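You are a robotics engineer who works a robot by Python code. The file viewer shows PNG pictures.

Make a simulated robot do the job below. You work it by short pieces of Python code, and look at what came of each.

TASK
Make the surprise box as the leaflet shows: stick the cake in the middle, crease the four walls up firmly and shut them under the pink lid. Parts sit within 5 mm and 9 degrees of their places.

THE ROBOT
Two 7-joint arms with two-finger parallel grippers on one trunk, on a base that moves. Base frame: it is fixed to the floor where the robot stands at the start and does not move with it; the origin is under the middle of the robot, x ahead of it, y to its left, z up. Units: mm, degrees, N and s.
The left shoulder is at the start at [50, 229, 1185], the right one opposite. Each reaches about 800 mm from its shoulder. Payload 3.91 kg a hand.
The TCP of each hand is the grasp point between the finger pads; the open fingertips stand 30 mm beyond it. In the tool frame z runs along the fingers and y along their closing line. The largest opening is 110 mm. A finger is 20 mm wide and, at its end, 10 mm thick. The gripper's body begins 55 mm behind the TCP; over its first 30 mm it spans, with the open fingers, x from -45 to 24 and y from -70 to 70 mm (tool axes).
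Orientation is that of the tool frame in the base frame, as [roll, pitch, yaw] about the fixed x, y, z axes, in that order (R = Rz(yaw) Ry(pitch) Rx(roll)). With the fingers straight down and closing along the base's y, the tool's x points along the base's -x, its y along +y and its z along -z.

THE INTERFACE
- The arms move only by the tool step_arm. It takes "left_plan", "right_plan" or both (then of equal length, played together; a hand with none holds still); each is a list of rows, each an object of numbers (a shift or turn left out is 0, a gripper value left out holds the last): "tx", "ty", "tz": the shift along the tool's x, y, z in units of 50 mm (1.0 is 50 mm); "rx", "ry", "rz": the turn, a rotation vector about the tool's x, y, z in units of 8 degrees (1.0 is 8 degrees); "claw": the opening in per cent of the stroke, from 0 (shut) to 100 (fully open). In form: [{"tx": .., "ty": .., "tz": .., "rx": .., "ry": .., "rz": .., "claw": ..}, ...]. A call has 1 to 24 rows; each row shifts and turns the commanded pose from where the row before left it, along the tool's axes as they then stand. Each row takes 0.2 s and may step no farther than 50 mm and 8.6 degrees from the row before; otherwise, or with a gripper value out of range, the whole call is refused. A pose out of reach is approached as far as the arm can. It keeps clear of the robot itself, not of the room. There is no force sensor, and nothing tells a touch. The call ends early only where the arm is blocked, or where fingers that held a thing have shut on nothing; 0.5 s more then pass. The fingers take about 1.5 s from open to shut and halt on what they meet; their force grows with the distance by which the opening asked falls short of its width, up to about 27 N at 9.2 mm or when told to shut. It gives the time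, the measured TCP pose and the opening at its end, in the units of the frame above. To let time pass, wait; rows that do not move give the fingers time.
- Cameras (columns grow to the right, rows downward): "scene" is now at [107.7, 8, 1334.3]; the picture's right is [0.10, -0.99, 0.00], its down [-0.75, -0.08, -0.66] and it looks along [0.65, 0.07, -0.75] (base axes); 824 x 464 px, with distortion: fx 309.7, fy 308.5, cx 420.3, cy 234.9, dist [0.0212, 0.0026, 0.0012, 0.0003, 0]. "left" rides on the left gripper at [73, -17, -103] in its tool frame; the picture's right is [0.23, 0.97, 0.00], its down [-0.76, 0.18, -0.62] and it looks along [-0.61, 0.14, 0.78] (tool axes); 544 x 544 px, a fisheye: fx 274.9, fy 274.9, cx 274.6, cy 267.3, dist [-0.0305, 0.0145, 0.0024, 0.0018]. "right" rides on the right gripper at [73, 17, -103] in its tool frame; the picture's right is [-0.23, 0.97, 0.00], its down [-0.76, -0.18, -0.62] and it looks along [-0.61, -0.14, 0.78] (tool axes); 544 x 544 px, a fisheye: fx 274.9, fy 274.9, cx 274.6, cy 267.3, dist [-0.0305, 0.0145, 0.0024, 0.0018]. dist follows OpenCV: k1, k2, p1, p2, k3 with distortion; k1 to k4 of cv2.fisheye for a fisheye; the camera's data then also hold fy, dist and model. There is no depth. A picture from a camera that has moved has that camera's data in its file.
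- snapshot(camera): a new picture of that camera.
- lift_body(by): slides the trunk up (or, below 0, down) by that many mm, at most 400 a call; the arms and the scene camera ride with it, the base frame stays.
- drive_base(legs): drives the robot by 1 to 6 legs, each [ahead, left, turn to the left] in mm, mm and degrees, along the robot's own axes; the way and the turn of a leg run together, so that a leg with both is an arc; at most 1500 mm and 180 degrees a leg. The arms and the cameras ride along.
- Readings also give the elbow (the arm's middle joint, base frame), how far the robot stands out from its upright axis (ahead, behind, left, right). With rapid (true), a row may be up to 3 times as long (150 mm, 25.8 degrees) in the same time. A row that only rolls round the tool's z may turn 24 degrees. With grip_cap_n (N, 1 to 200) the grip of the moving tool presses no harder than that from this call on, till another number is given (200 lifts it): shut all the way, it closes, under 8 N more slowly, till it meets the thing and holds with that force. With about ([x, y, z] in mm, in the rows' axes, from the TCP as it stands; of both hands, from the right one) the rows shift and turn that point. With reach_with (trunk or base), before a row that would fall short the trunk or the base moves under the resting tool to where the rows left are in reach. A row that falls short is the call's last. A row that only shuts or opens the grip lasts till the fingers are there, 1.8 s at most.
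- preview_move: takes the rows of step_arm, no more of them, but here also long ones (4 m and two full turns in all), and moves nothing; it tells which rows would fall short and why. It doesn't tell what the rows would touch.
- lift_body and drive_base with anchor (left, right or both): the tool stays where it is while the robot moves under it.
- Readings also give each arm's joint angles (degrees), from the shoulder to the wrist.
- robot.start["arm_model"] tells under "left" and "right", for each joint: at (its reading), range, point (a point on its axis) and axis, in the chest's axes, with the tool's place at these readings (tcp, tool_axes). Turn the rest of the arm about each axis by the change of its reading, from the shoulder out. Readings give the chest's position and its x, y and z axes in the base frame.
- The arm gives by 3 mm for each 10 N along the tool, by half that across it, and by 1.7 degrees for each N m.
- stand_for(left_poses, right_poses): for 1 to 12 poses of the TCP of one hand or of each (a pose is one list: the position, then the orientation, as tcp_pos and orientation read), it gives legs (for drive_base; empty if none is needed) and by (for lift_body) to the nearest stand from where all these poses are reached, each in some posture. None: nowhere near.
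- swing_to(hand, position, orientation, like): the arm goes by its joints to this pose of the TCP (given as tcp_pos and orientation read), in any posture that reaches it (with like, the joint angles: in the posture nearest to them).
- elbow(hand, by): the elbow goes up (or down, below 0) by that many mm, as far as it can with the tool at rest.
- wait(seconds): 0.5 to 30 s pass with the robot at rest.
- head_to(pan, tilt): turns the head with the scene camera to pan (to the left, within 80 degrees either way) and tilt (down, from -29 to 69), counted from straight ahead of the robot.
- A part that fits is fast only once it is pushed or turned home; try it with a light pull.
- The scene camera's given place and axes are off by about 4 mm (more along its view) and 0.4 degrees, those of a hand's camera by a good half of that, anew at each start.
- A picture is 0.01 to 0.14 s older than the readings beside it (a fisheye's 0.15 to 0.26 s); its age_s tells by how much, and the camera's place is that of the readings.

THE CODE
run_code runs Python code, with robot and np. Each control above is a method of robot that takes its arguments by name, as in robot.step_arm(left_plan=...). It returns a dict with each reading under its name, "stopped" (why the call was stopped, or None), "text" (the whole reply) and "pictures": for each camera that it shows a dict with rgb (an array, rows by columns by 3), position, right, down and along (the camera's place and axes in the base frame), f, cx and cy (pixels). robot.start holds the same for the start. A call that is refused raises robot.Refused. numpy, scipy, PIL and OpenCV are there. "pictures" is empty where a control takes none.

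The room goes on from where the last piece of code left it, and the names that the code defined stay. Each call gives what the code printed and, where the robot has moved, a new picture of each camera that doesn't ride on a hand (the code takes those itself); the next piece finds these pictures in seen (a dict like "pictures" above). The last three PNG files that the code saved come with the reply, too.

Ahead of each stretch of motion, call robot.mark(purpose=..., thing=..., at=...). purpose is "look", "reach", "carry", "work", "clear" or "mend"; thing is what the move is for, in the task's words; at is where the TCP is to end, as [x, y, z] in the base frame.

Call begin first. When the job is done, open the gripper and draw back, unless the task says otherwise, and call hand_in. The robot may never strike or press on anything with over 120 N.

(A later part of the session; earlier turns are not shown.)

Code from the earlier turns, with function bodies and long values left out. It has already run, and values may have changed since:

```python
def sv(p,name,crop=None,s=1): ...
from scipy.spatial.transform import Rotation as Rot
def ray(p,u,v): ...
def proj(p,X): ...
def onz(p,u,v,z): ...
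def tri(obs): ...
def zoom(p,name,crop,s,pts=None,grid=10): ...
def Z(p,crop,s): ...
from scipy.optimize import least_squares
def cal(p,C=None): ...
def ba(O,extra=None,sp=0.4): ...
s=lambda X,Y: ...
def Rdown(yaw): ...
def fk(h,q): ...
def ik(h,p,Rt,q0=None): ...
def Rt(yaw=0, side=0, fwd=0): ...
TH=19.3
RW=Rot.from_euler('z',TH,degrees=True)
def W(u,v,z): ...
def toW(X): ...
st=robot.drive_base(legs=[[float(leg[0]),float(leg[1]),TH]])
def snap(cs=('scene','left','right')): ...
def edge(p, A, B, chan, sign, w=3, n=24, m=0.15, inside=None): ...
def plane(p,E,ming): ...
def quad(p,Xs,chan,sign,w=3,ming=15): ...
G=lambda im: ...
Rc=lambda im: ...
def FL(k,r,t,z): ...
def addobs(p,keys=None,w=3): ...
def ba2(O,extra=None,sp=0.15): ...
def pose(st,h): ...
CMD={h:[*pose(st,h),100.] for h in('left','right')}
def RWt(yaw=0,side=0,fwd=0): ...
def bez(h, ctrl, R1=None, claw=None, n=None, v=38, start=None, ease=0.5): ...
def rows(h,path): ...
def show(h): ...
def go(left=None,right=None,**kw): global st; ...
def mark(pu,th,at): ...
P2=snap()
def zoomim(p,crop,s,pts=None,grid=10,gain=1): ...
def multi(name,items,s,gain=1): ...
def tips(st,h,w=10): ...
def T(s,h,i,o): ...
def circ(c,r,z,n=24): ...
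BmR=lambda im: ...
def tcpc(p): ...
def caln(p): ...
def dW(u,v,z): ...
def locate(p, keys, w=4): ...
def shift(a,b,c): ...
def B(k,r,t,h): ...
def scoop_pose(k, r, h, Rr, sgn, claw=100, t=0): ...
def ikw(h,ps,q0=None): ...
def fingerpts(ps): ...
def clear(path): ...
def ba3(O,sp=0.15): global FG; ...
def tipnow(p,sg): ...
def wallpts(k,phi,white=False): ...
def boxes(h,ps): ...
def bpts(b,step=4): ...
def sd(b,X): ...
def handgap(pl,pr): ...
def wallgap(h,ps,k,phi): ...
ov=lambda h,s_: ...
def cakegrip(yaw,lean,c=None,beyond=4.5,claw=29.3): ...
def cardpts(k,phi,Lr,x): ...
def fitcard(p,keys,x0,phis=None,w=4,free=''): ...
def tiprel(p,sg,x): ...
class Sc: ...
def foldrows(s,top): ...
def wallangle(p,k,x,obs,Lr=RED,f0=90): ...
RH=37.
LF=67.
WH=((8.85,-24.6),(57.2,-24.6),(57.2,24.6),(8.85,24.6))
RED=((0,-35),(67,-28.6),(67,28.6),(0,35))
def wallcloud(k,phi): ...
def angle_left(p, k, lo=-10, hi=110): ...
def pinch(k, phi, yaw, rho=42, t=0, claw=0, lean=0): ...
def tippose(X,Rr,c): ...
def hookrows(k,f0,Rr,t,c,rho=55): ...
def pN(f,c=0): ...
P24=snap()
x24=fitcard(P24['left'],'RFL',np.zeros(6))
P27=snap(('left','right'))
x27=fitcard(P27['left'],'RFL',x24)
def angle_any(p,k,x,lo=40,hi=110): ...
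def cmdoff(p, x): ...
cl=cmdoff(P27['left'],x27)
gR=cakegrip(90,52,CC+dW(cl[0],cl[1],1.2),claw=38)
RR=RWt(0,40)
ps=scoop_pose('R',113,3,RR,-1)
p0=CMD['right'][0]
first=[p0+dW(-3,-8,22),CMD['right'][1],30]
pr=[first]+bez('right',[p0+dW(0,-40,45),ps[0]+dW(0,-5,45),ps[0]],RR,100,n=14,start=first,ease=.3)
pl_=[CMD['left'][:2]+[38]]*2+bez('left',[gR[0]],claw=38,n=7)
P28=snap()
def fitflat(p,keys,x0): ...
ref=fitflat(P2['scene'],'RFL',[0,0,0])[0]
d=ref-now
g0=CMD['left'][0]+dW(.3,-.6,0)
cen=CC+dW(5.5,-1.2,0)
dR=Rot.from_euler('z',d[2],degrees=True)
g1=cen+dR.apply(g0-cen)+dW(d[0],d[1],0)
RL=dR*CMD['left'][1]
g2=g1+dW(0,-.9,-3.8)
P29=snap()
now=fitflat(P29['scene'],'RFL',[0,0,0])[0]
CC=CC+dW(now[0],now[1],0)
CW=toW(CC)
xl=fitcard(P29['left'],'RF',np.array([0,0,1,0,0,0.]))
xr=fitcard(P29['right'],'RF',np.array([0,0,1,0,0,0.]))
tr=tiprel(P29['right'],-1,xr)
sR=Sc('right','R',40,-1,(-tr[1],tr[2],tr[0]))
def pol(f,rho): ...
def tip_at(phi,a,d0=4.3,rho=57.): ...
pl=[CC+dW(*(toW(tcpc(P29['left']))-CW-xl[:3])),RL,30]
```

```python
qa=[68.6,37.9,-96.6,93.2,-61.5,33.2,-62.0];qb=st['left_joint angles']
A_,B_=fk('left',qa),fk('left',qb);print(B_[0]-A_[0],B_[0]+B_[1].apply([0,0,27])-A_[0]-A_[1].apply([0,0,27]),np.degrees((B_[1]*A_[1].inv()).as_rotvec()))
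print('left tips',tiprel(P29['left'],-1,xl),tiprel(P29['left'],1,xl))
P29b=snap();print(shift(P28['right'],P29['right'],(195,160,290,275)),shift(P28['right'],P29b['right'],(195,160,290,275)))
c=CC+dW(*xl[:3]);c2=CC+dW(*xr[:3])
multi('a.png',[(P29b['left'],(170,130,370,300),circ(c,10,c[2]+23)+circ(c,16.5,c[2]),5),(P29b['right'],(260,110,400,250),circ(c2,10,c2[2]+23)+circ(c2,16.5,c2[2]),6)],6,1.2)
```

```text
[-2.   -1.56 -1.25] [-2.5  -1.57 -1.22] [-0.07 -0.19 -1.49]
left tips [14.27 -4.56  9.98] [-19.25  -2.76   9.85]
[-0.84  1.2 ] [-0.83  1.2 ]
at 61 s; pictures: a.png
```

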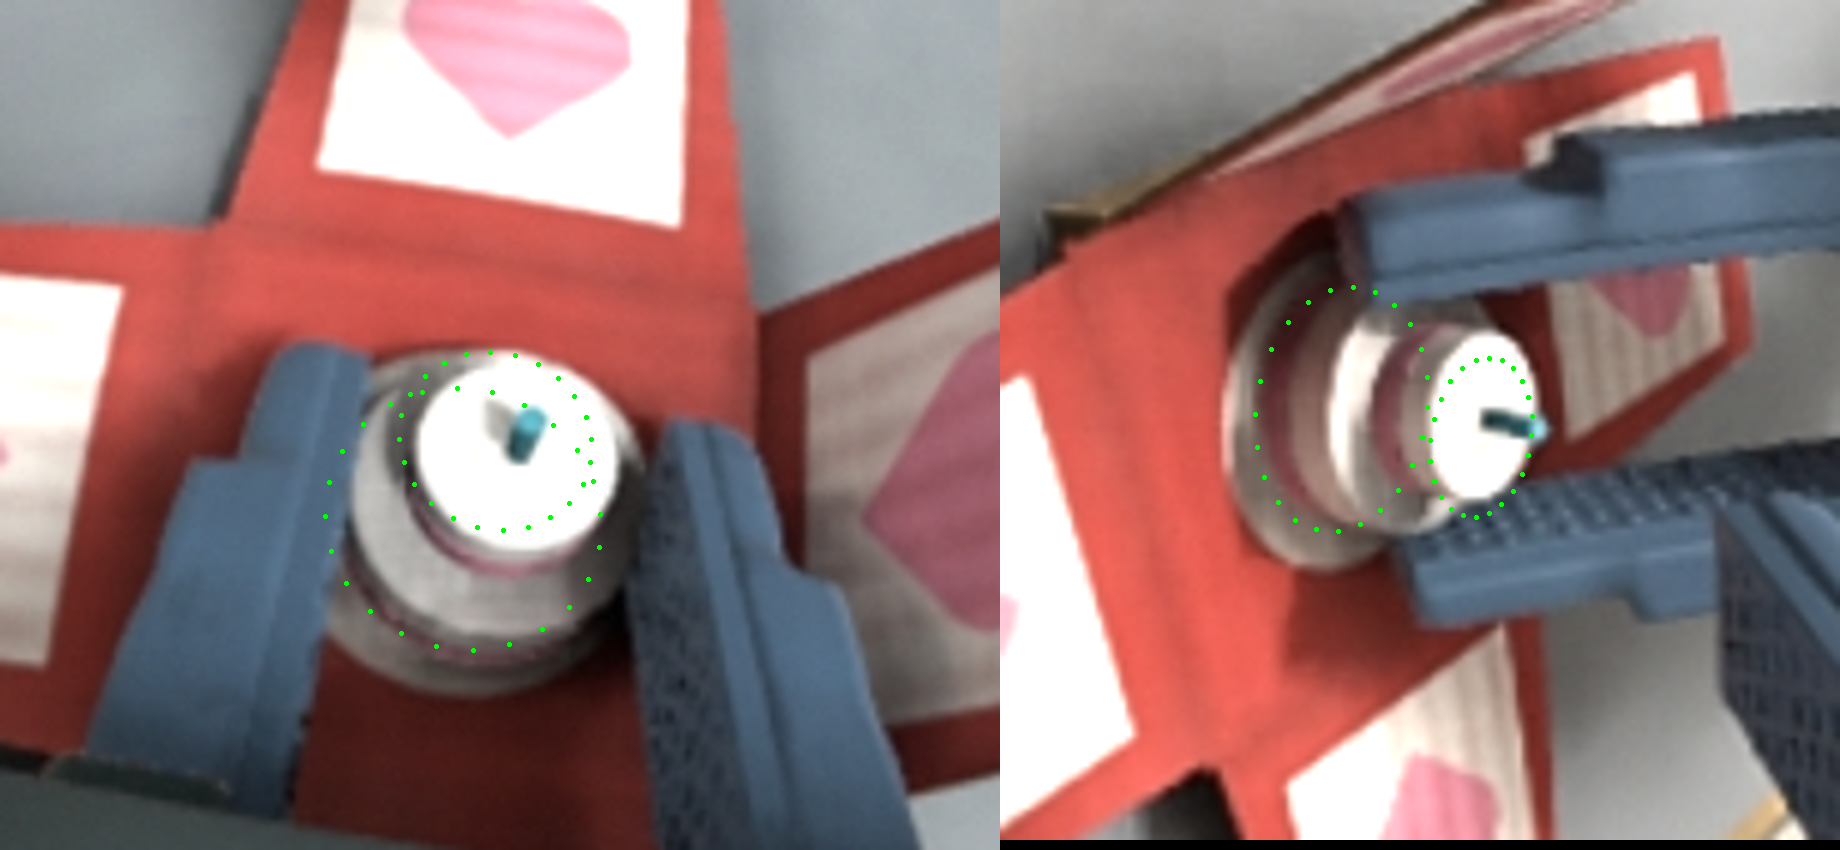

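```python
RW0=RW;RW=Rot.from_euler('z',TH+1.65,degrees=True);CW=toW(CC)
sR=Sc('right','R',40,-1,(-tr[1]-.2,tr[2]-.2,tr[0]))
c=66
path=[sR.at(113,2,88,-6),sR.at(112,0,76,-3),sR.at(110,-2,c,-1),sR.at(108,-4,c)]
# narrow the hand while it is still free, so that the finger is in place for the scoop
mark('reach','right wall',path[-1][0])
path=[[p[0],p[1],c] for p in bez('right',[sR.at(109,-2.5,c)[0]],n=5,ease=0)]
lp=[[CMD['left'][0]+dW(0,-.4,-1.5),RL,0]]
go(right=[CMD['right'][:2]+[c]]+path[1:],left=lp)
P30=snap(('left','right'));xr=fitcard(P30['right'],'RF',np.array([-1,0,1,0,0,0.]));tr=tiprel(P30['right'],-1,xr);print('right tip',tr)
PL=P30['left'];XC=fitcard(PL,'RF',np.array([0,0,1,0,0,0.]))
sR=Sc('right','R',40,-1,(-tr[1]-.2,tr[2]-.2,tr[0]))
path=[sR.at(106,-5.2),sR.at(103,-5.2),sR.phi(0)]+[sR.phi(f) for f in(2,7,15,25,37,50)]+[sR.at(*pol(f,r)) for f,r in((58,45),(64,33),(69,22),(73,13),(80,10),(88,10))]
mark('work','right wall',path[-1][0]);go(right=path)
P31=snap(('left','right'));print(angle_any(P31['left'],'R',fitcard(P31['left'],'F',XC),40,125))
multi('a.png',[(P31['left'],(100,40,420,320),None,3),(P31['right'],(130,40,430,320),None,3)],6,1.2)
```

```text
left W [  4.5  17.7 872.6] err [-1.3  1.   3.7] rot err [-0.4 -0.2  0.3] gap 31.9 q [67.9, 37.6, -95.7, 92.7, -61.0, 34.4, -64.0] t 62.3 stop None
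right W [  5.8 -99.8 888.9] err [-1.4 -0.3  2.3] rot err [-0.2  0.   0.1] gap 72.9 q [71.5, 47.0, -93.0, 98.2, -73.4, 46.6, -142.8] t 62.3 stop None
right 5 pts rms 0.47 card [-1.    0.41  1.21  0.59 -0.09  0.21]
right tip [  -0.61 -108.58   -1.44]
left 8 pts rms 0.63 card [ 0.23 -1.73  1.18  0.23 -0.    0.04]
right W [  8.6 -29.  897.4] err [ 0.7  0.2 -0. ] rot err [-0.3  0.   0.1] gap 73.2 q [74.3, 37.1, -95.0, 97.5, -79.4, 44.1, -130.5] t 65.8 stop None
left 4 pts rms 0.22 card [ 0.4  -2.06 -0.01  0.26 -0.58  0.13]
(0.158, 81.0)
at 66 s; pictures: scene, a.png
```

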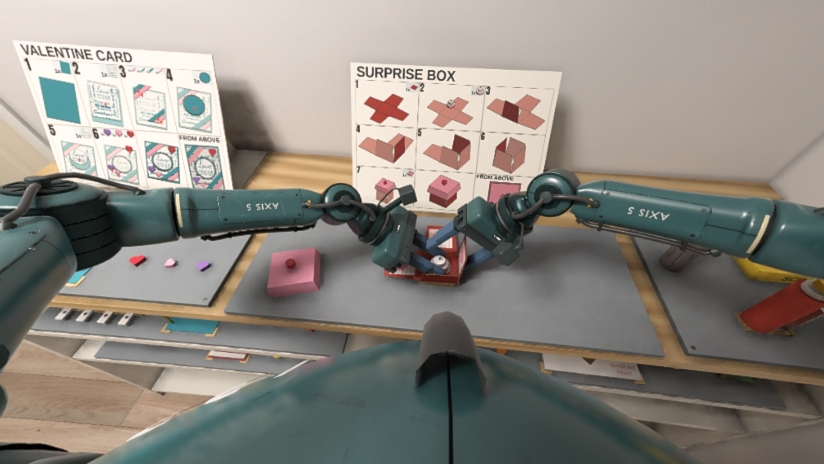

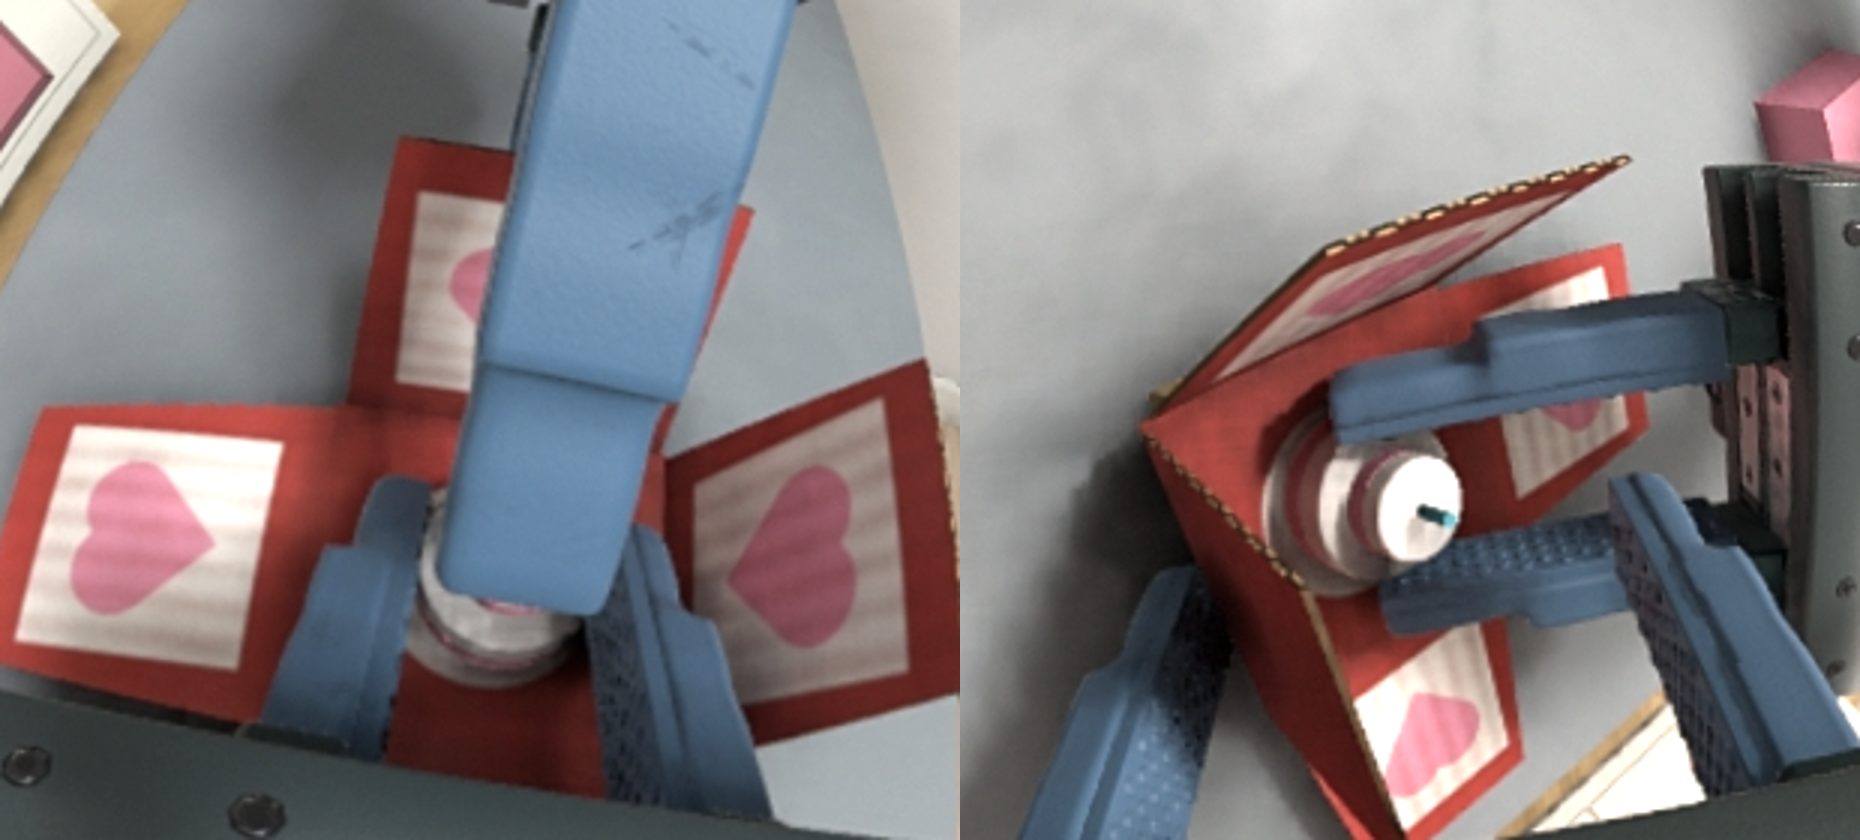

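```python
def angR(p,lo=40,hi=112):
    q=dict(PL);q['rgb']=p['rgb'];return angle_any(q,'R',XC,lo,hi)
r0,h0=pol(88,10)
go(right=[sR.at(r0-1.2,h0-1.5),sR.at(r0-2.6,h0-2.5),sR.at(r0-2.6,h0-2.5)])
P32=snap(('left','right'));print(angR(P32['left']))
go(right=[sR.at(r0+2,h0-2),sR.at(r0+7,h0-2)])
P33=snap(('left','right'));print(angR(P33['left']))
multi('a.png',[(P32['right'],(150,60,400,330),None,3),(P33['right'],(150,60,400,330),None,3)],6,1.2)
```

```text
right W [  6.7 -27.3 897.3] err [-1.2 -0.7  2.4] rot err [-0.5  0.   0.2] gap 73.2 q [74.2, 36.7, -95.0, 97.2, -79.6, 43.9, -130.4] t 66.4 stop None
(0.159, 105.0)
right W [  6.7 -36.  897. ] err [-1.2  0.3  1.6] rot err [-0.1  0.   0.1] gap 72.8 q [73.8, 38.0, -94.6, 97.5, -78.8, 44.3, -131.8] t 67.4 stop None
(0.161, 47.0)
at 68 s; pictures: scene, a.png
```

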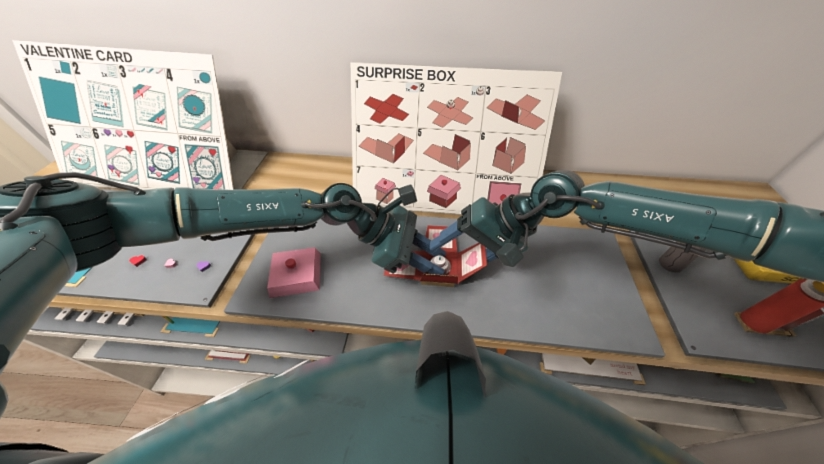

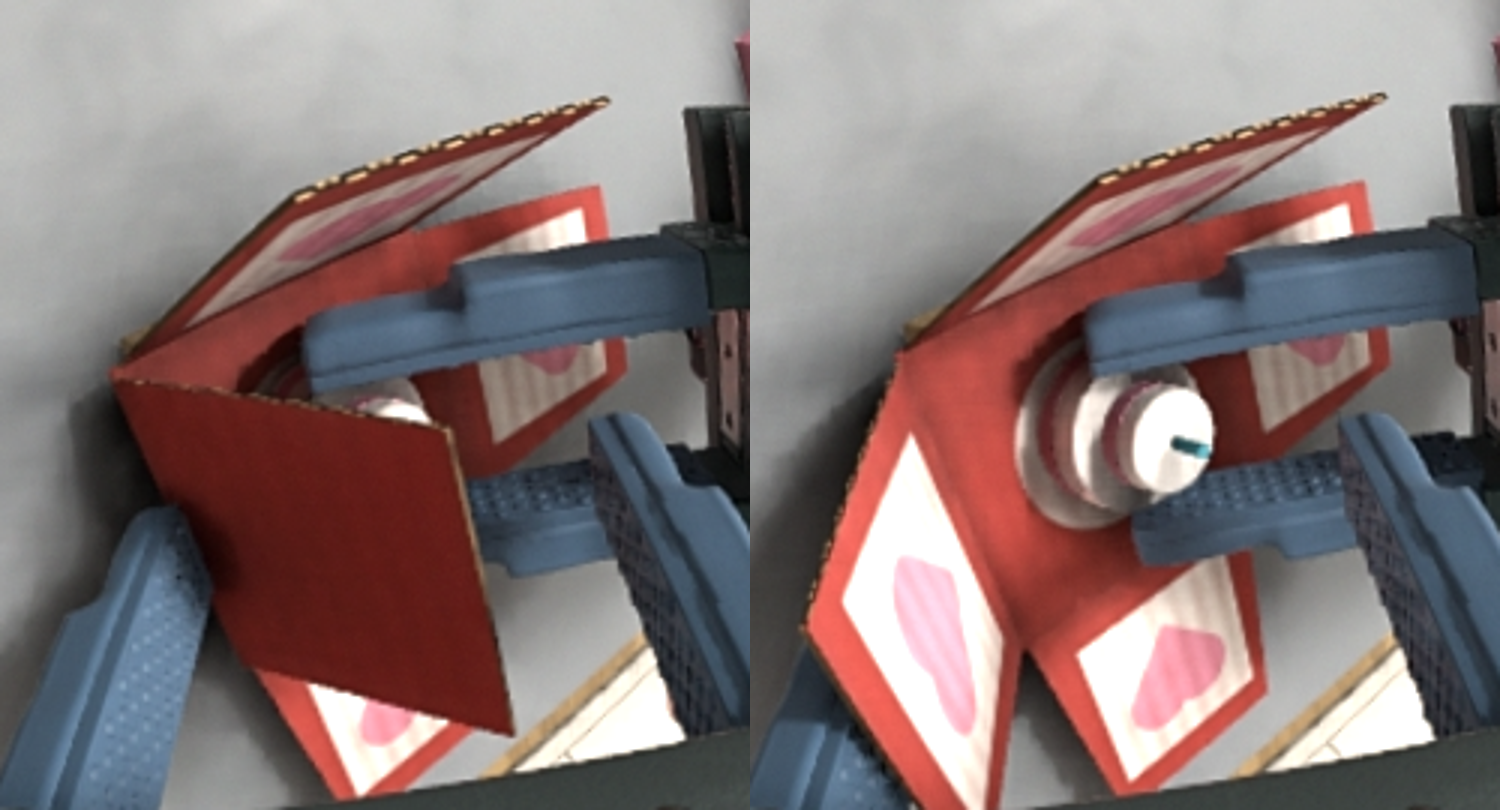

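```python
path=[sR.at(*pol(f,r),None,-2) for f,r in((55,17),(75,19),(95,19),(112,19),(124,19),(130,19))]
print([handgap(pl,p)[0].item() for p in path])
mark('work','right wall',path[-1][0]);go(right=path)
P34=snap(('left','right'));q=dict(PL);q['rgb']=P34['left']['rgb'];print('N',angle_any(q,'N',XC))
xr=fitcard(P34['right'],'N',xr,{'N':67.75}) if False else xr
multi('a.png',[(q,(130,60,420,320),np.concatenate([cardpts('R',f,RED,XC)[1:3] for f in(120,125,130,135)]),4),(P34['right'],(150,60,400,330),None,3)],6,1.2)
```

```text
[19.2, 20.1, 16.9, 13.0, 9.9, 8.4]
right W [  6.1 -17.4 904.1] err [ 0.2 -0.9  1.6] rot err [-0.2  0.   0.1] gap 72.8 q [74.8, 35.6, -94.8, 97.9, -80.8, 44.1, -127.8] t 69.2 stop None
N (0.252, 68.0)
at 69 s; pictures: scene, a.png
```

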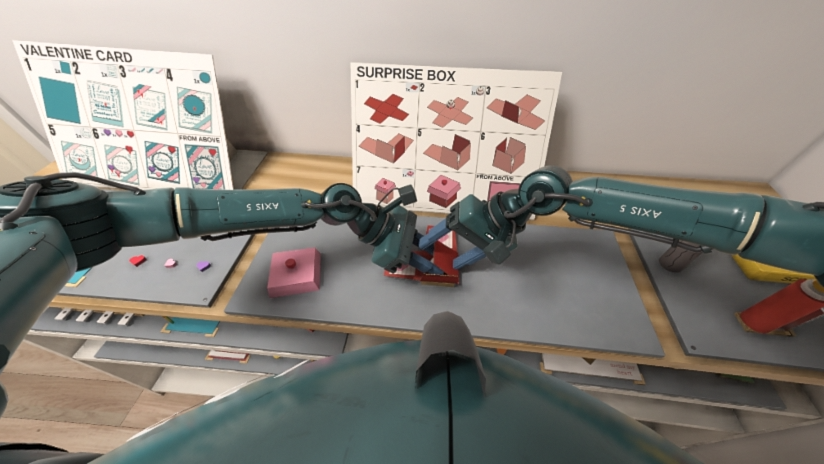

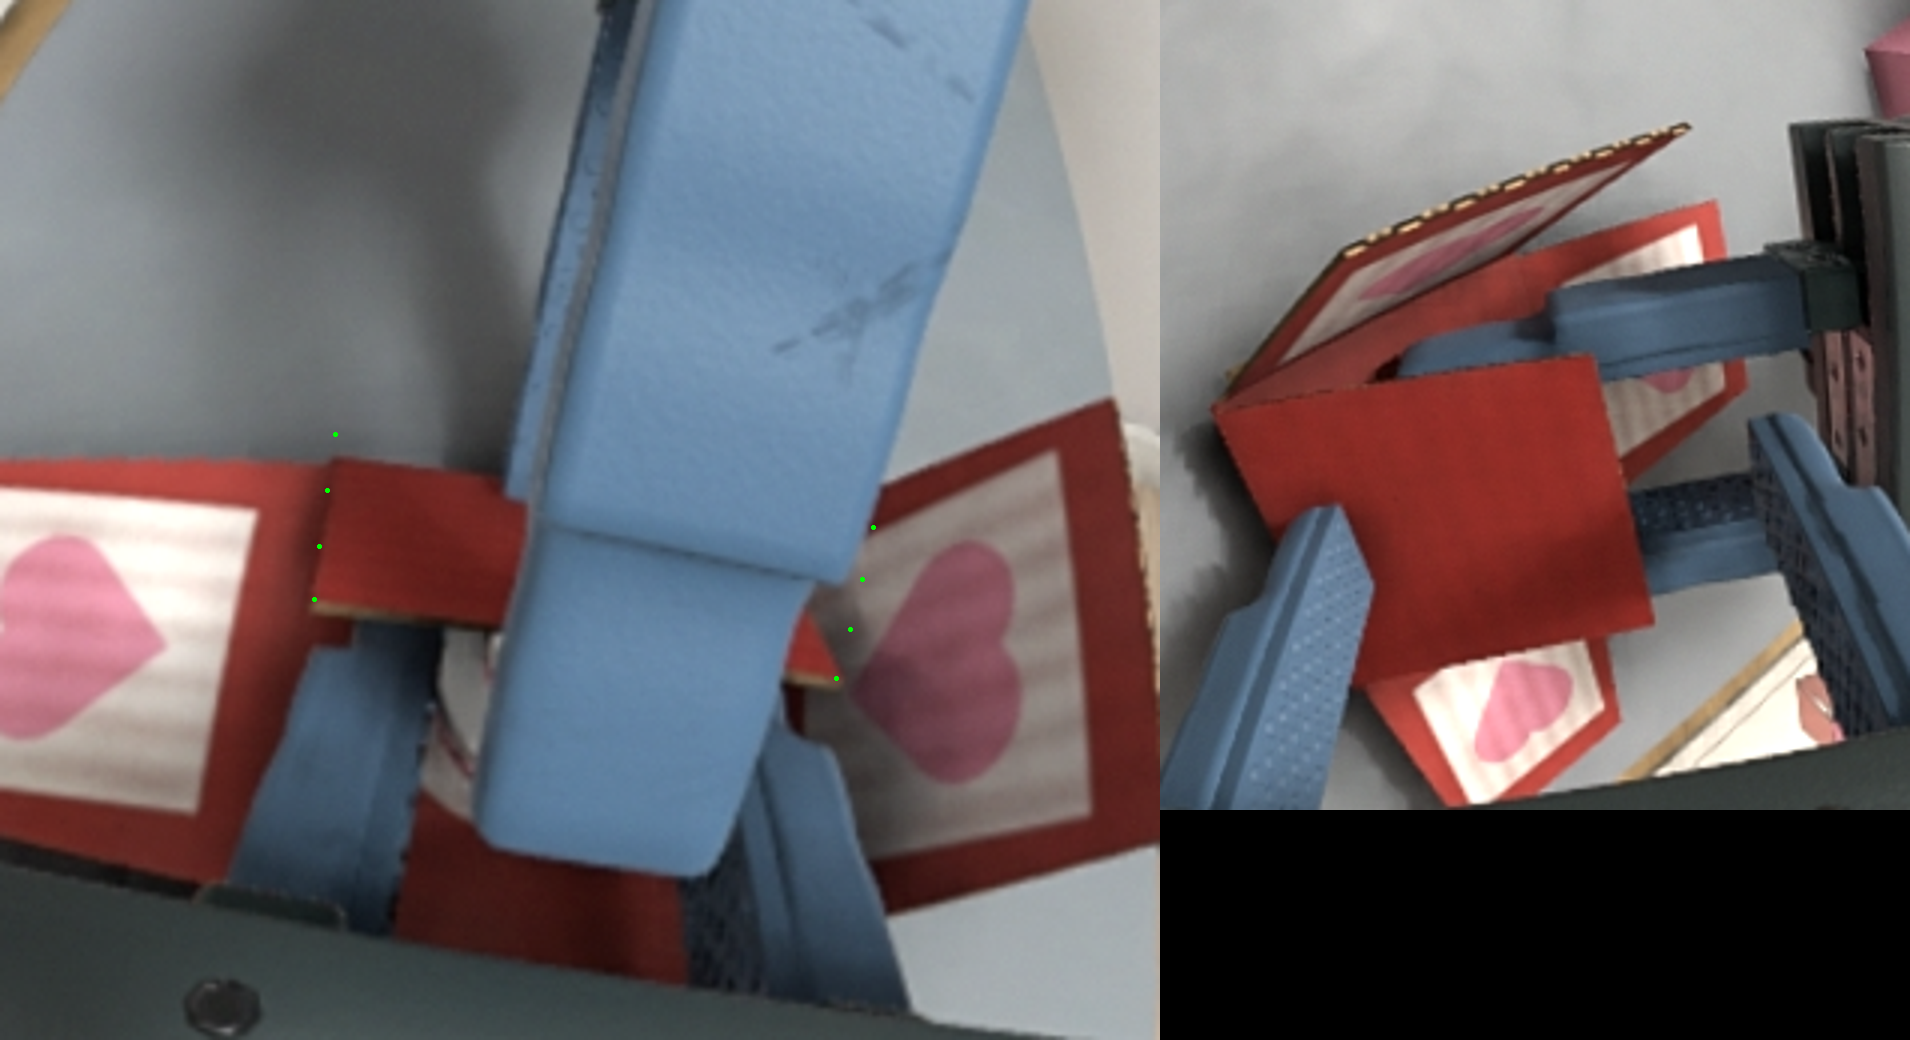

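```python
path=[sR.at(*pol(133,18),None,-2)]*10
go(right=path)
P35=snap(('left',));q=dict(PL);q['rgb']=P35['left']['rgb']
path=[sR.at(*pol(f,r),None,-2) for f,r in((120,20),(100,22),(82,24),(68,26),(55,28))]
mark('clear','right wall',path[-1][0]);go(right=path)
P36=snap();print(angR(P36['left']))
xr=fitcard(P36['right'],'FR',xr,{'F':0,'R':angR(P36['left'])[1]},free='R')
multi('a.png',[(q,(130,60,420,320),np.concatenate([cardpts('R',f,RED,XC)[1:3] for f in(135,140,145)]),4),(P36['right'],(150,60,400,330),None,3)],6,1.2)
```

```text
right W [  5.3 -16.5 903.2] err [-0.6 -0.1  2. ] rot err [-0.2  0.   0.1] gap 72.6 q [74.7, 35.5, -94.8, 97.8, -80.8, 44.0, -127.8] t 71.5 stop None
right W [  4.9 -45.3 912.5] err [-0.9 -0.5  2.6] rot err [-0.1  0.   0.1] gap 72.9 q [74.7, 40.2, -93.3, 99.7, -78.3, 46.0, -131.4] t 72.8 stop None
(0.163, 75.5)
right 4 pts rms 0.21 card [-0.03 -1.96 -0.05  0.02 -0.54  0.06 75.5 ]
at 73 s; pictures: scene, a.png
```

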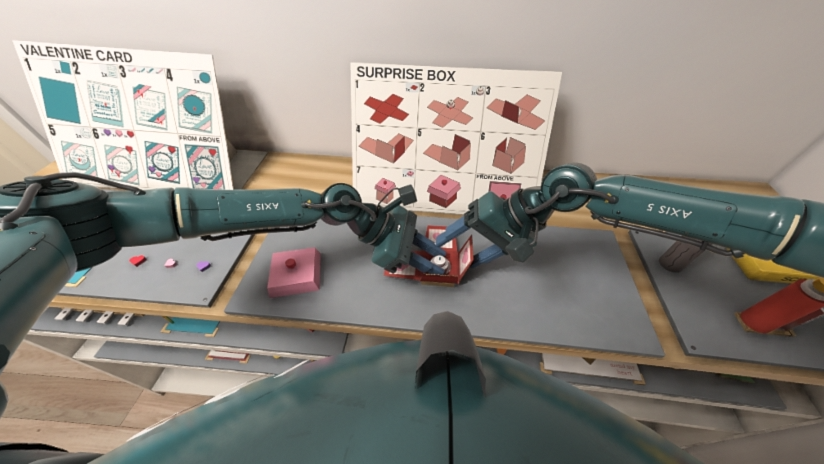

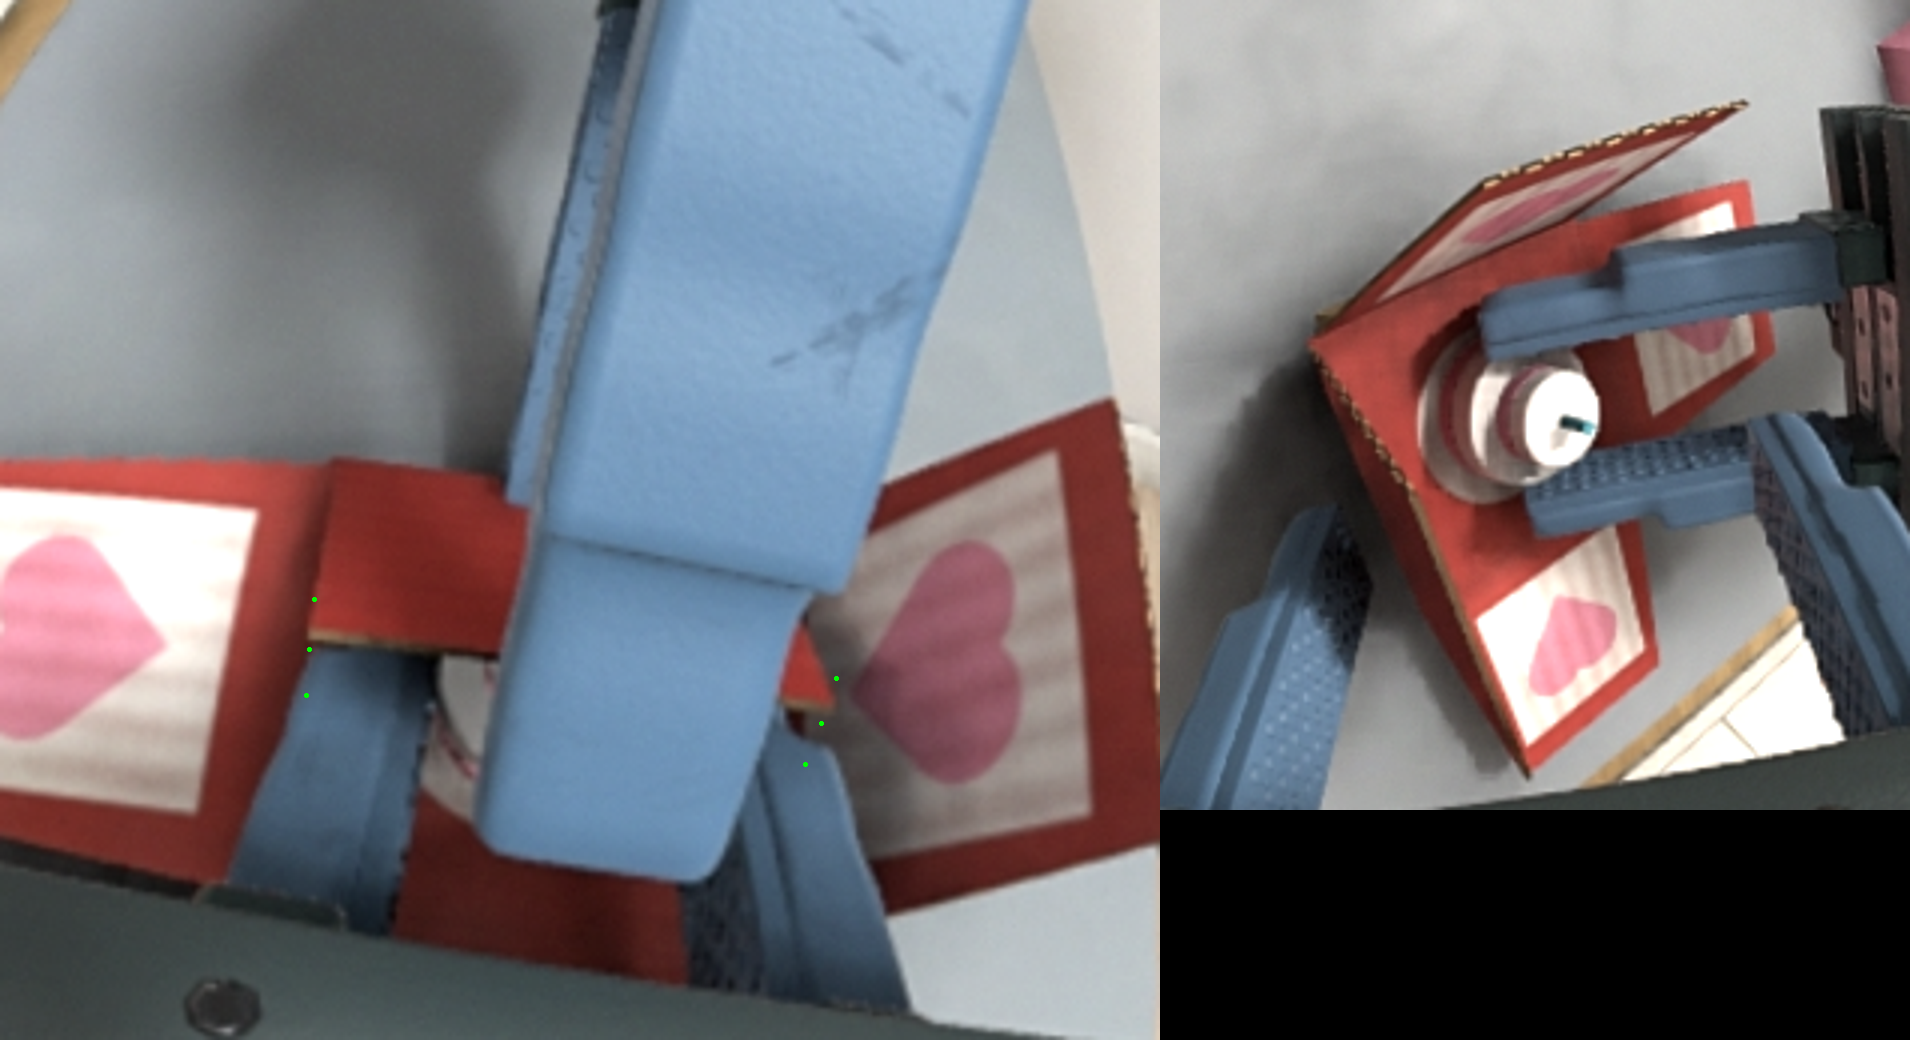

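```python
ch=np.array(st['chest position']);print(toW(ch)-CW)
def ikw(h,ps,q0=None): return ik(h,RW0.inv().apply(ps[0]-ch),RW0.inv()*ps[1],q0)
def lowest(h,ps): return min((round(float(bpts(b)[:,2].min()-CC[2]),1),n) for n,b in boxes(h,ps).items())
def cornerpose(fh,lean,r,h,t,c):
    Rr=pinch('F',fh,-90,lean=-lean)[1]   # outer finger is +y; its lower corner is at tool -x
    return [B('F',r,t,h)-Rr.apply([-10,c*.55+.8,29.4]),Rr,c]
for fh,lean,c in((70,28,30),(70,35,30),(70,35,45),(74,30,30),(65,35,45)):
    for r,h in((108,-5),(90,35)):
        ps=cornerpose(fh,lean,r,h,-18,c);print(fh,lean,c,r,*ikw('right',ps,[73,15,-90,50,-55,90,-45]),handgap(pl,ps),lowest('right',ps),wallgap('right',ps,'R',75.5))
    print('   ',robot.preview_move(right_plan=rows('right',bez('right',[ps[0]+[0,0,40]],ps[1],n=14)+[cornerpose(fh,lean,108,-5,-18,c)]))['text'])
for f in(90,110,125,137):
    ps=pinch('F',f,-90,43,-12,0,-24);print(f,*ikw('right',ps,[73,15,-90,90,-95,70,-20]),handgap(pl,ps),wallgap('right',ps,'R',75.5),wallgap('right',ps,'N',68))
```

```text
[-449.4    12.92  341.67]
70 28 30 108 [ 75.   5. -91.  34. -62.  81. -64.] 0.0 [ 350. -235.  -81.] (np.float64(40.9), 'fin-1', 'tip-1') (-8.6, 'tip1') (np.float64(38.0), 'tip-1')
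70 28 30 90 [ 78.  12. -90.  50. -63.  80. -54.] 0.0 [ 350. -276.  -64.] (np.float64(32.4), 'fin-1', 'tip-1') (31.4, 'tip1') (np.float64(33.0), 'fin-1')
    every row is in reach
70 35 30 108 [ 73.   9. -88.  37. -59.  78. -65.] 0.0 [ 346. -256.  -91.] (np.float64(41.6), 'fin-1', 'tip-1') (-8.6, 'tip1') (np.float64(37.0), 'fin-1')
70 35 30 90 [ 75.  16. -87.  53. -61.  77. -56.] 0.0 [ 344. -296.  -76.] (np.float64(34.3), 'fin-1', 'tip-1') (31.4, 'tip1') (np.float64(30.7), 'fin-1')
    every row is in reach
70 35 45 108 [ 73.  11. -88.  43. -60.  77. -63.] 0.0 [ 344. -270.  -91.] (np.float64(25.9), 'fin-1', 'tip-1') (-8.6, 'tip1') (np.float64(24.4), 'fin-1')
70 35 45 90 [ 75.  18. -87.  57. -61.  76. -54.] 0.0 [ 342. -305.  -75.] (np.float64(32.0), 'fin-1', 'tip-1') (31.4, 'tip1') (np.float64(25.0), 'fin-1')
    every row is in reach
74 30 30 108 [ 74.  10. -90.  44. -64.  75. -61.] 0.0 [ 347. -265.  -83.] (np.float64(40.1), 'fin-1', 'tip-1') (-8.0, 'tip1') (np.float64(32.4), 'body')
74 30 30 90 [ 77.  16. -89.  58. -65.  75. -53.] 0.0 [ 346. -297.  -66.] (np.float64(30.4), 'fin-1', 'tip-1') (32.0, 'tip1') (np.float64(30.1), 'fin-1')
    every row is in reach
65 35 45 108 [ 73.   6. -88.  31. -57.  84. -66.] 0.0 [ 347. -239.  -90.] (np.float64(28.3), 'fin-1', 'tip-1') (-9.3, 'tip1') (np.float64(28.4), 'fin-1')
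65 35 45 90 [ 75.  14. -87.  49. -58.  81. -55.] 0.0 [ 346. -286.  -76.] (np.float64(36.0), 'fin-1', 'tip-1') (30.7, 'tip1') (np.float64(28.4), 'fin-1')
    every row is in reach
90 [ 74.  27. -85.  87. -91.  67. -34.] 0.0 [ 325. -351.  -79.] (np.float64(17.1), 'fin-1', 'tip-1') (np.float64(18.5), 'fin-1') (np.float64(70.6), 'body')
110 [  71.   34.  -89.  107. -119.   57.  -18.] 0.0 [ 305. -385.  -85.] (np.float64(13.0), 'tip-1', 'tip-1') (np.float64(14.3), 'fin-1') (np.float64(34.4), 'body')
125 [  63.   36.  -88.  117. -147.   58.   -9.] 0.0 [ 282. -397. -120.] (np.float64(11.7), 'tip-1', 'tip-1') (np.float64(8.0), 'fin-1') (np.float64(19.3), 'body')
137 [  39.   35.  -69.  120. -164.   60.  -23.] 9.4 [ 222. -392. -201.] (np.float64(11.8), 'tip1', 'tip-1') (np.float64(7.4), 'fin-1') (np.float64(5.4), 'root-1')
at 73 s; pictures: scene
```

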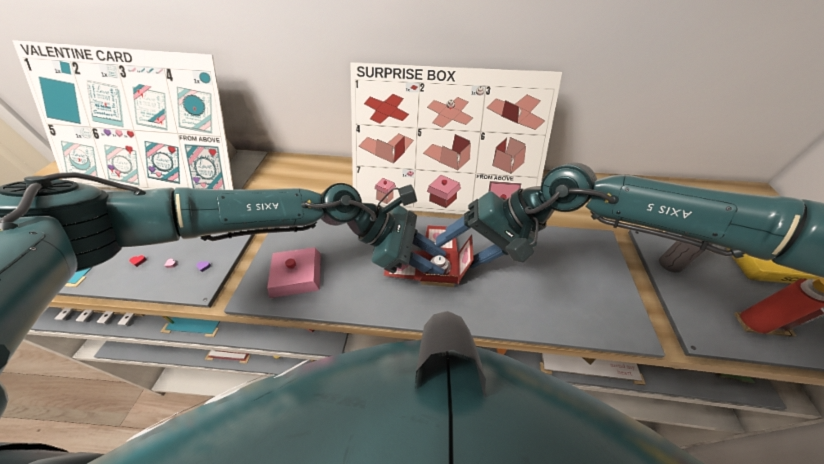

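```python
ps=cornerpose(70,26,110,2,-19,30);p0=CMD['right'][0];z0=CMD['right'][1].apply([0,0,1])
pr=bez('right',[p0-z0*45+[0,0,8]],n=2,ease=0)
pr+=bez('right',[p0-z0*70+dW(20,0,25),ps[0]+dW(15,-15,85),ps[0]],ps[1],30,n=14,start=pr[-1],ease=.3)
print([handgap(pl,b)[0].item() for b in pr]);print([wallgap('right',[b[0],b[1],66 if i<9 else 30],'R',75.5)[0].item() for i,b in enumerate(pr)]);print([wallgap('right',b,'F',0)[0].item() for b in pr])
test=[cornerpose(70,26,102,-7,-19,30)]+[pinch('F',f,-90,45,-13,0,-14) for f in(90,110,125,137)]
print(robot.preview_move(right_plan=rows('right',pr+test))['text'])
print([(wallgap('right',p,'R',75.5),wallgap('right',p,'N',68)) for p in test[1:]])
assert min(wallgap('right',b,'R',75.5)[0] for b in pr)>4 and min(handgap(pl,b)[0] for b in pr)>10
mark('reach','back wall',ps[0]);go(right=pr)
P37=snap(('left','right'))
xr=fitcard(P37['right'],'FL',np.zeros(6))
def toolrel(p,v,x):
    h=p['cam'];_,Rr=pose(st,h);X=tcpc(p)+Rr.apply(v)
    return Rot.from_rotvec(np.radians(x[3:6])).inv().apply(toW(X)-CW-x[:3])
print('corner',toolrel(P37['right'],[-10,st['right_finger_gap']/2+.8,29.4],xr))
multi('a.png',[(P37['left'],(0,60,300,340),None,3),(P37['right'],(120,40,430,320),None,3)],6,1.2)
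```

```text
[52.4, 63.1, 80.8, 78.3, 75.7, 73.3, 74.0, 70.6, 67.5, 67.7, 61.6, 55.0, 49.4, 45.4, 42.9, 42.0]
[18.4, 27.5, 30.9, 33.3, 33.5, 31.3, 27.2, 21.8, 15.7, 32.2, 39.3, 42.5, 44.2, 43.8, 42.4, 40.6]
[59.0, 82.5, 90.2, 94.2, 95.2, 94.0, 91.1, 86.3, 79.5, 71.3, 61.6, 50.3, 37.7, 25.6, 14.3, 5.4]
every row is in reach
[((np.float64(23.7), 'tip-1'), (np.float64(73.9), 'body')), ((np.float64(21.5), 'fin-1'), (np.float64(36.5), 'body')), ((np.float64(17.7), 'fin-1'), (np.float64(20.5), 'body')), ((np.float64(14.8), 'fin-1'), (np.float64(5.4), 'fin-1'))]
right W [109.5 -26.  882. ] err [-1.3 -1.5  1.3] rot err [0.1 0.  0.1] gap 32.9 q [78.7, 4.3, -99.7, 34.1, -54.9, 80.5, -63.9] t 76.5 stop None
right 6 pts rms 0.85 card [-3.26  0.57 -0.02  0.27 -0.03 -0.  ]
corner [110.24 -20.47   3.03]
at 76 s; pictures: scene, a.png
```

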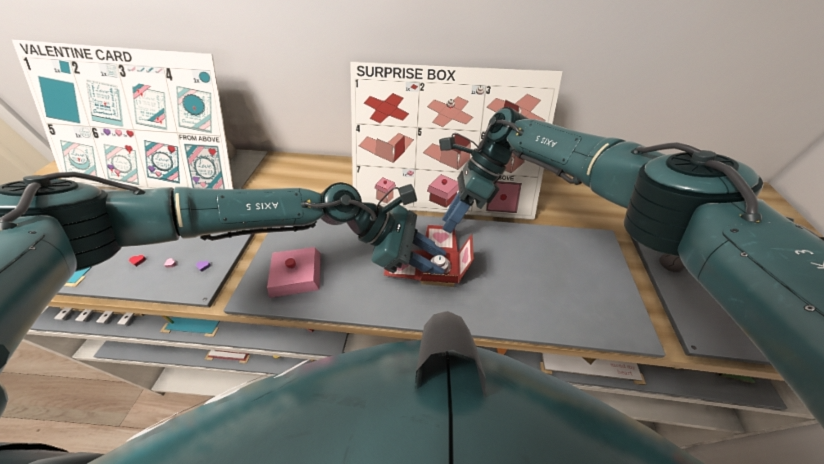

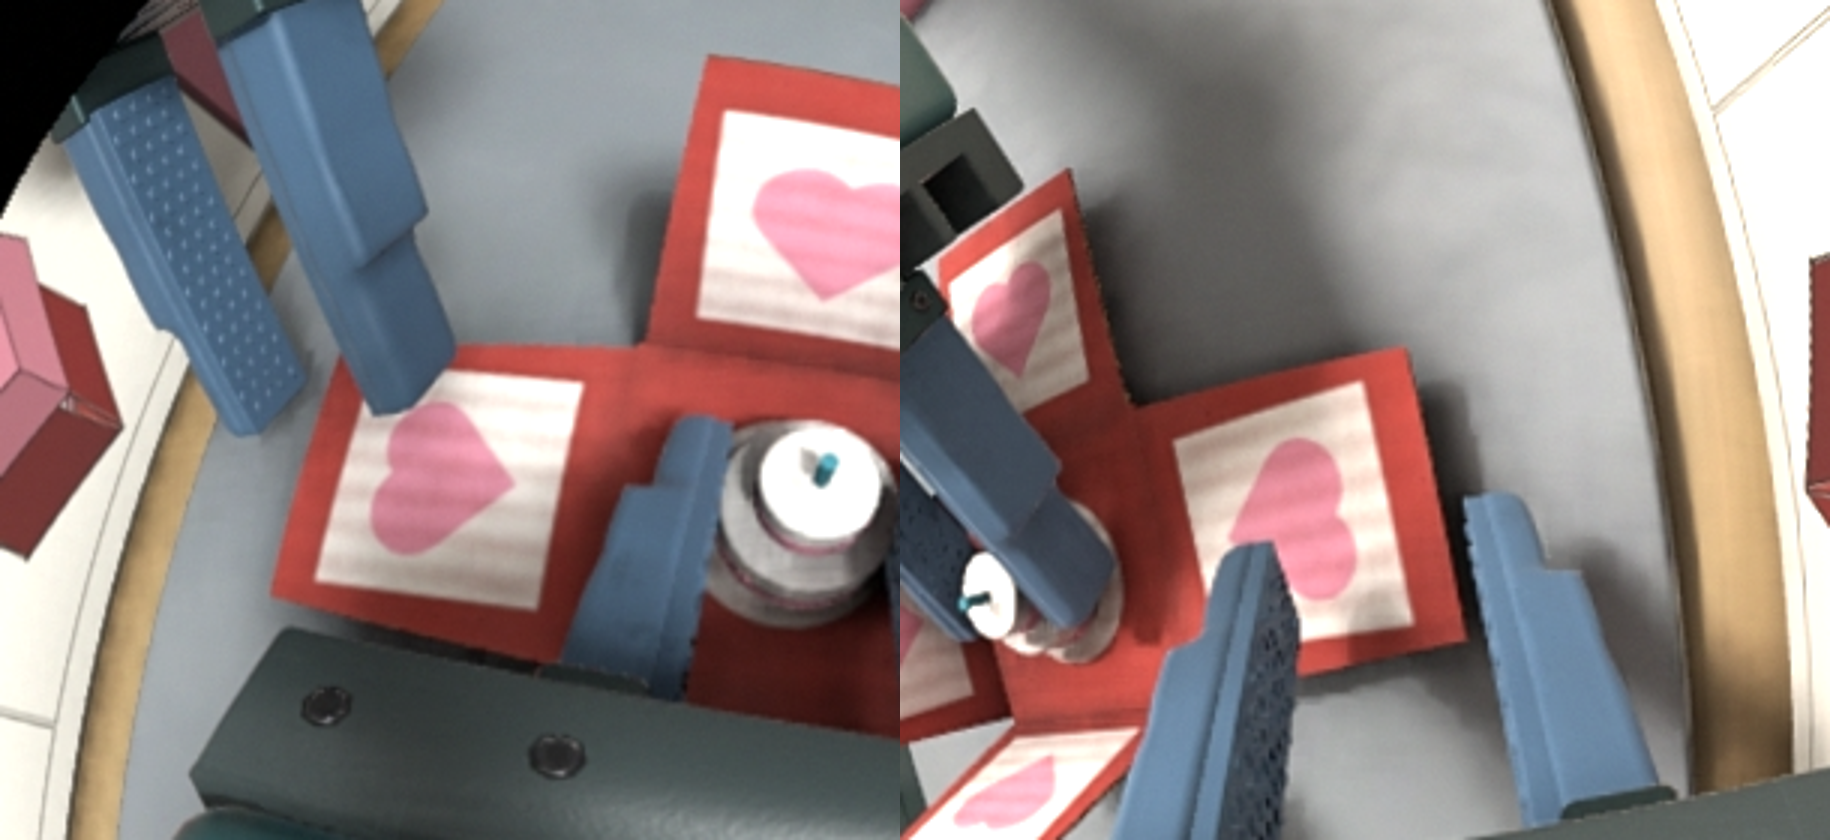

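```python
offF=dW(-.2,1.5,-1.0)
def cp(r,h,t=-19,fh=70,lean=26,c=30):
    p=cornerpose(fh,lean,r,h,t,c);p[0]=p[0]+offF;return p
def cE(f,d,fh=70,lean=26):
    A=np.radians(90-fh);r,h=np.array(pol(f,LF))+d*np.array([-np.sin(A),-np.cos(A)]);return cp(r-.3,h,-19,fh,lean)
LFn=18
def pF(f,c=0):
    p=pinch('F',f,-90,45,-13,c,-LFn);p[0]=p[0]+offF;return p
path=[cp(108,-3),cp(105,-7.3),cp(102.8,-7.3)]+[cE(f,d) for f,d in((0,6.1),(2,6.1),(7,6.1),(15,6.1),(25,6.1),(35,6.6),(45,9))]+[cE(55,15,73,23),cE(63,22,77,20),pF(80,30),pF(80,0)]
print([handgap(pl,p) for p in path[-5:]])
print(robot.preview_move(right_plan=rows('right',path+[pF(f) for f in(95,110,125,137)]))['text'])
assert min(handgap(pl,p)[0] for p in path)>8
mark('work','back wall',path[-1][0]);go(right=path[:-1])
P38=snap(('left','right'));q=dict(PL);q['rgb']=P38['left']['rgb'];fF=angle_any(q,'F',XC,-5,100);print('F',fF)
xr=fitcard(P38['right'],'FLR',np.zeros(6),{'F':fF[1],'L':0,'R':75.5})
print('tip centre',toolrel(P38['right'],[0,0,30],xr),'wanted',RH+45*np.cos(np.radians(80)),-13,45*np.sin(np.radians(80))-.8)
multi('a.png',[(P38['left'],(50,40,350,320),None,3),(P38['right'],(120,40,430,320),None,3)],6,1.2)
```

```text
[(np.float64(27.8), 'fin-1', 'tip-1'), (np.float64(23.3), 'fin-1', 'tip-1'), (np.float64(17.2), 'fin-1', 'tip-1'), (np.float64(18.3), 'fin-1', 'tip-1'), (np.float64(17.9), 'fin-1', 'tip-1')]
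right hand would fall short: row 18 (row 18: joint 5 at its end (1 is at the shoulder); short by 3.0 mm and 2.0 degrees; another posture of the arm reaches the last pose; with reach_with the robot looks for a place from which the rows are in reach)
right W [ 56.  -22.8 916.7] err [-0.  -0.6  2.3] rot err [ 0.1 -0.1  0. ] gap 33.2 q [89.9, 17.5, -107.3, 73.5, -64.7, 65.6, -42.1] t 79.4 stop None
F (0.374, 66.75)
right 4 pts rms 1.12 card [-2.64 -1.43  1.08 -0.08  0.86 -0.06]
tip centre [ 44.72 -10.62  44.8 ] wanted 44.81416799501187 -13 43.51634888554936
at 79 s; pictures: scene, a.png
```

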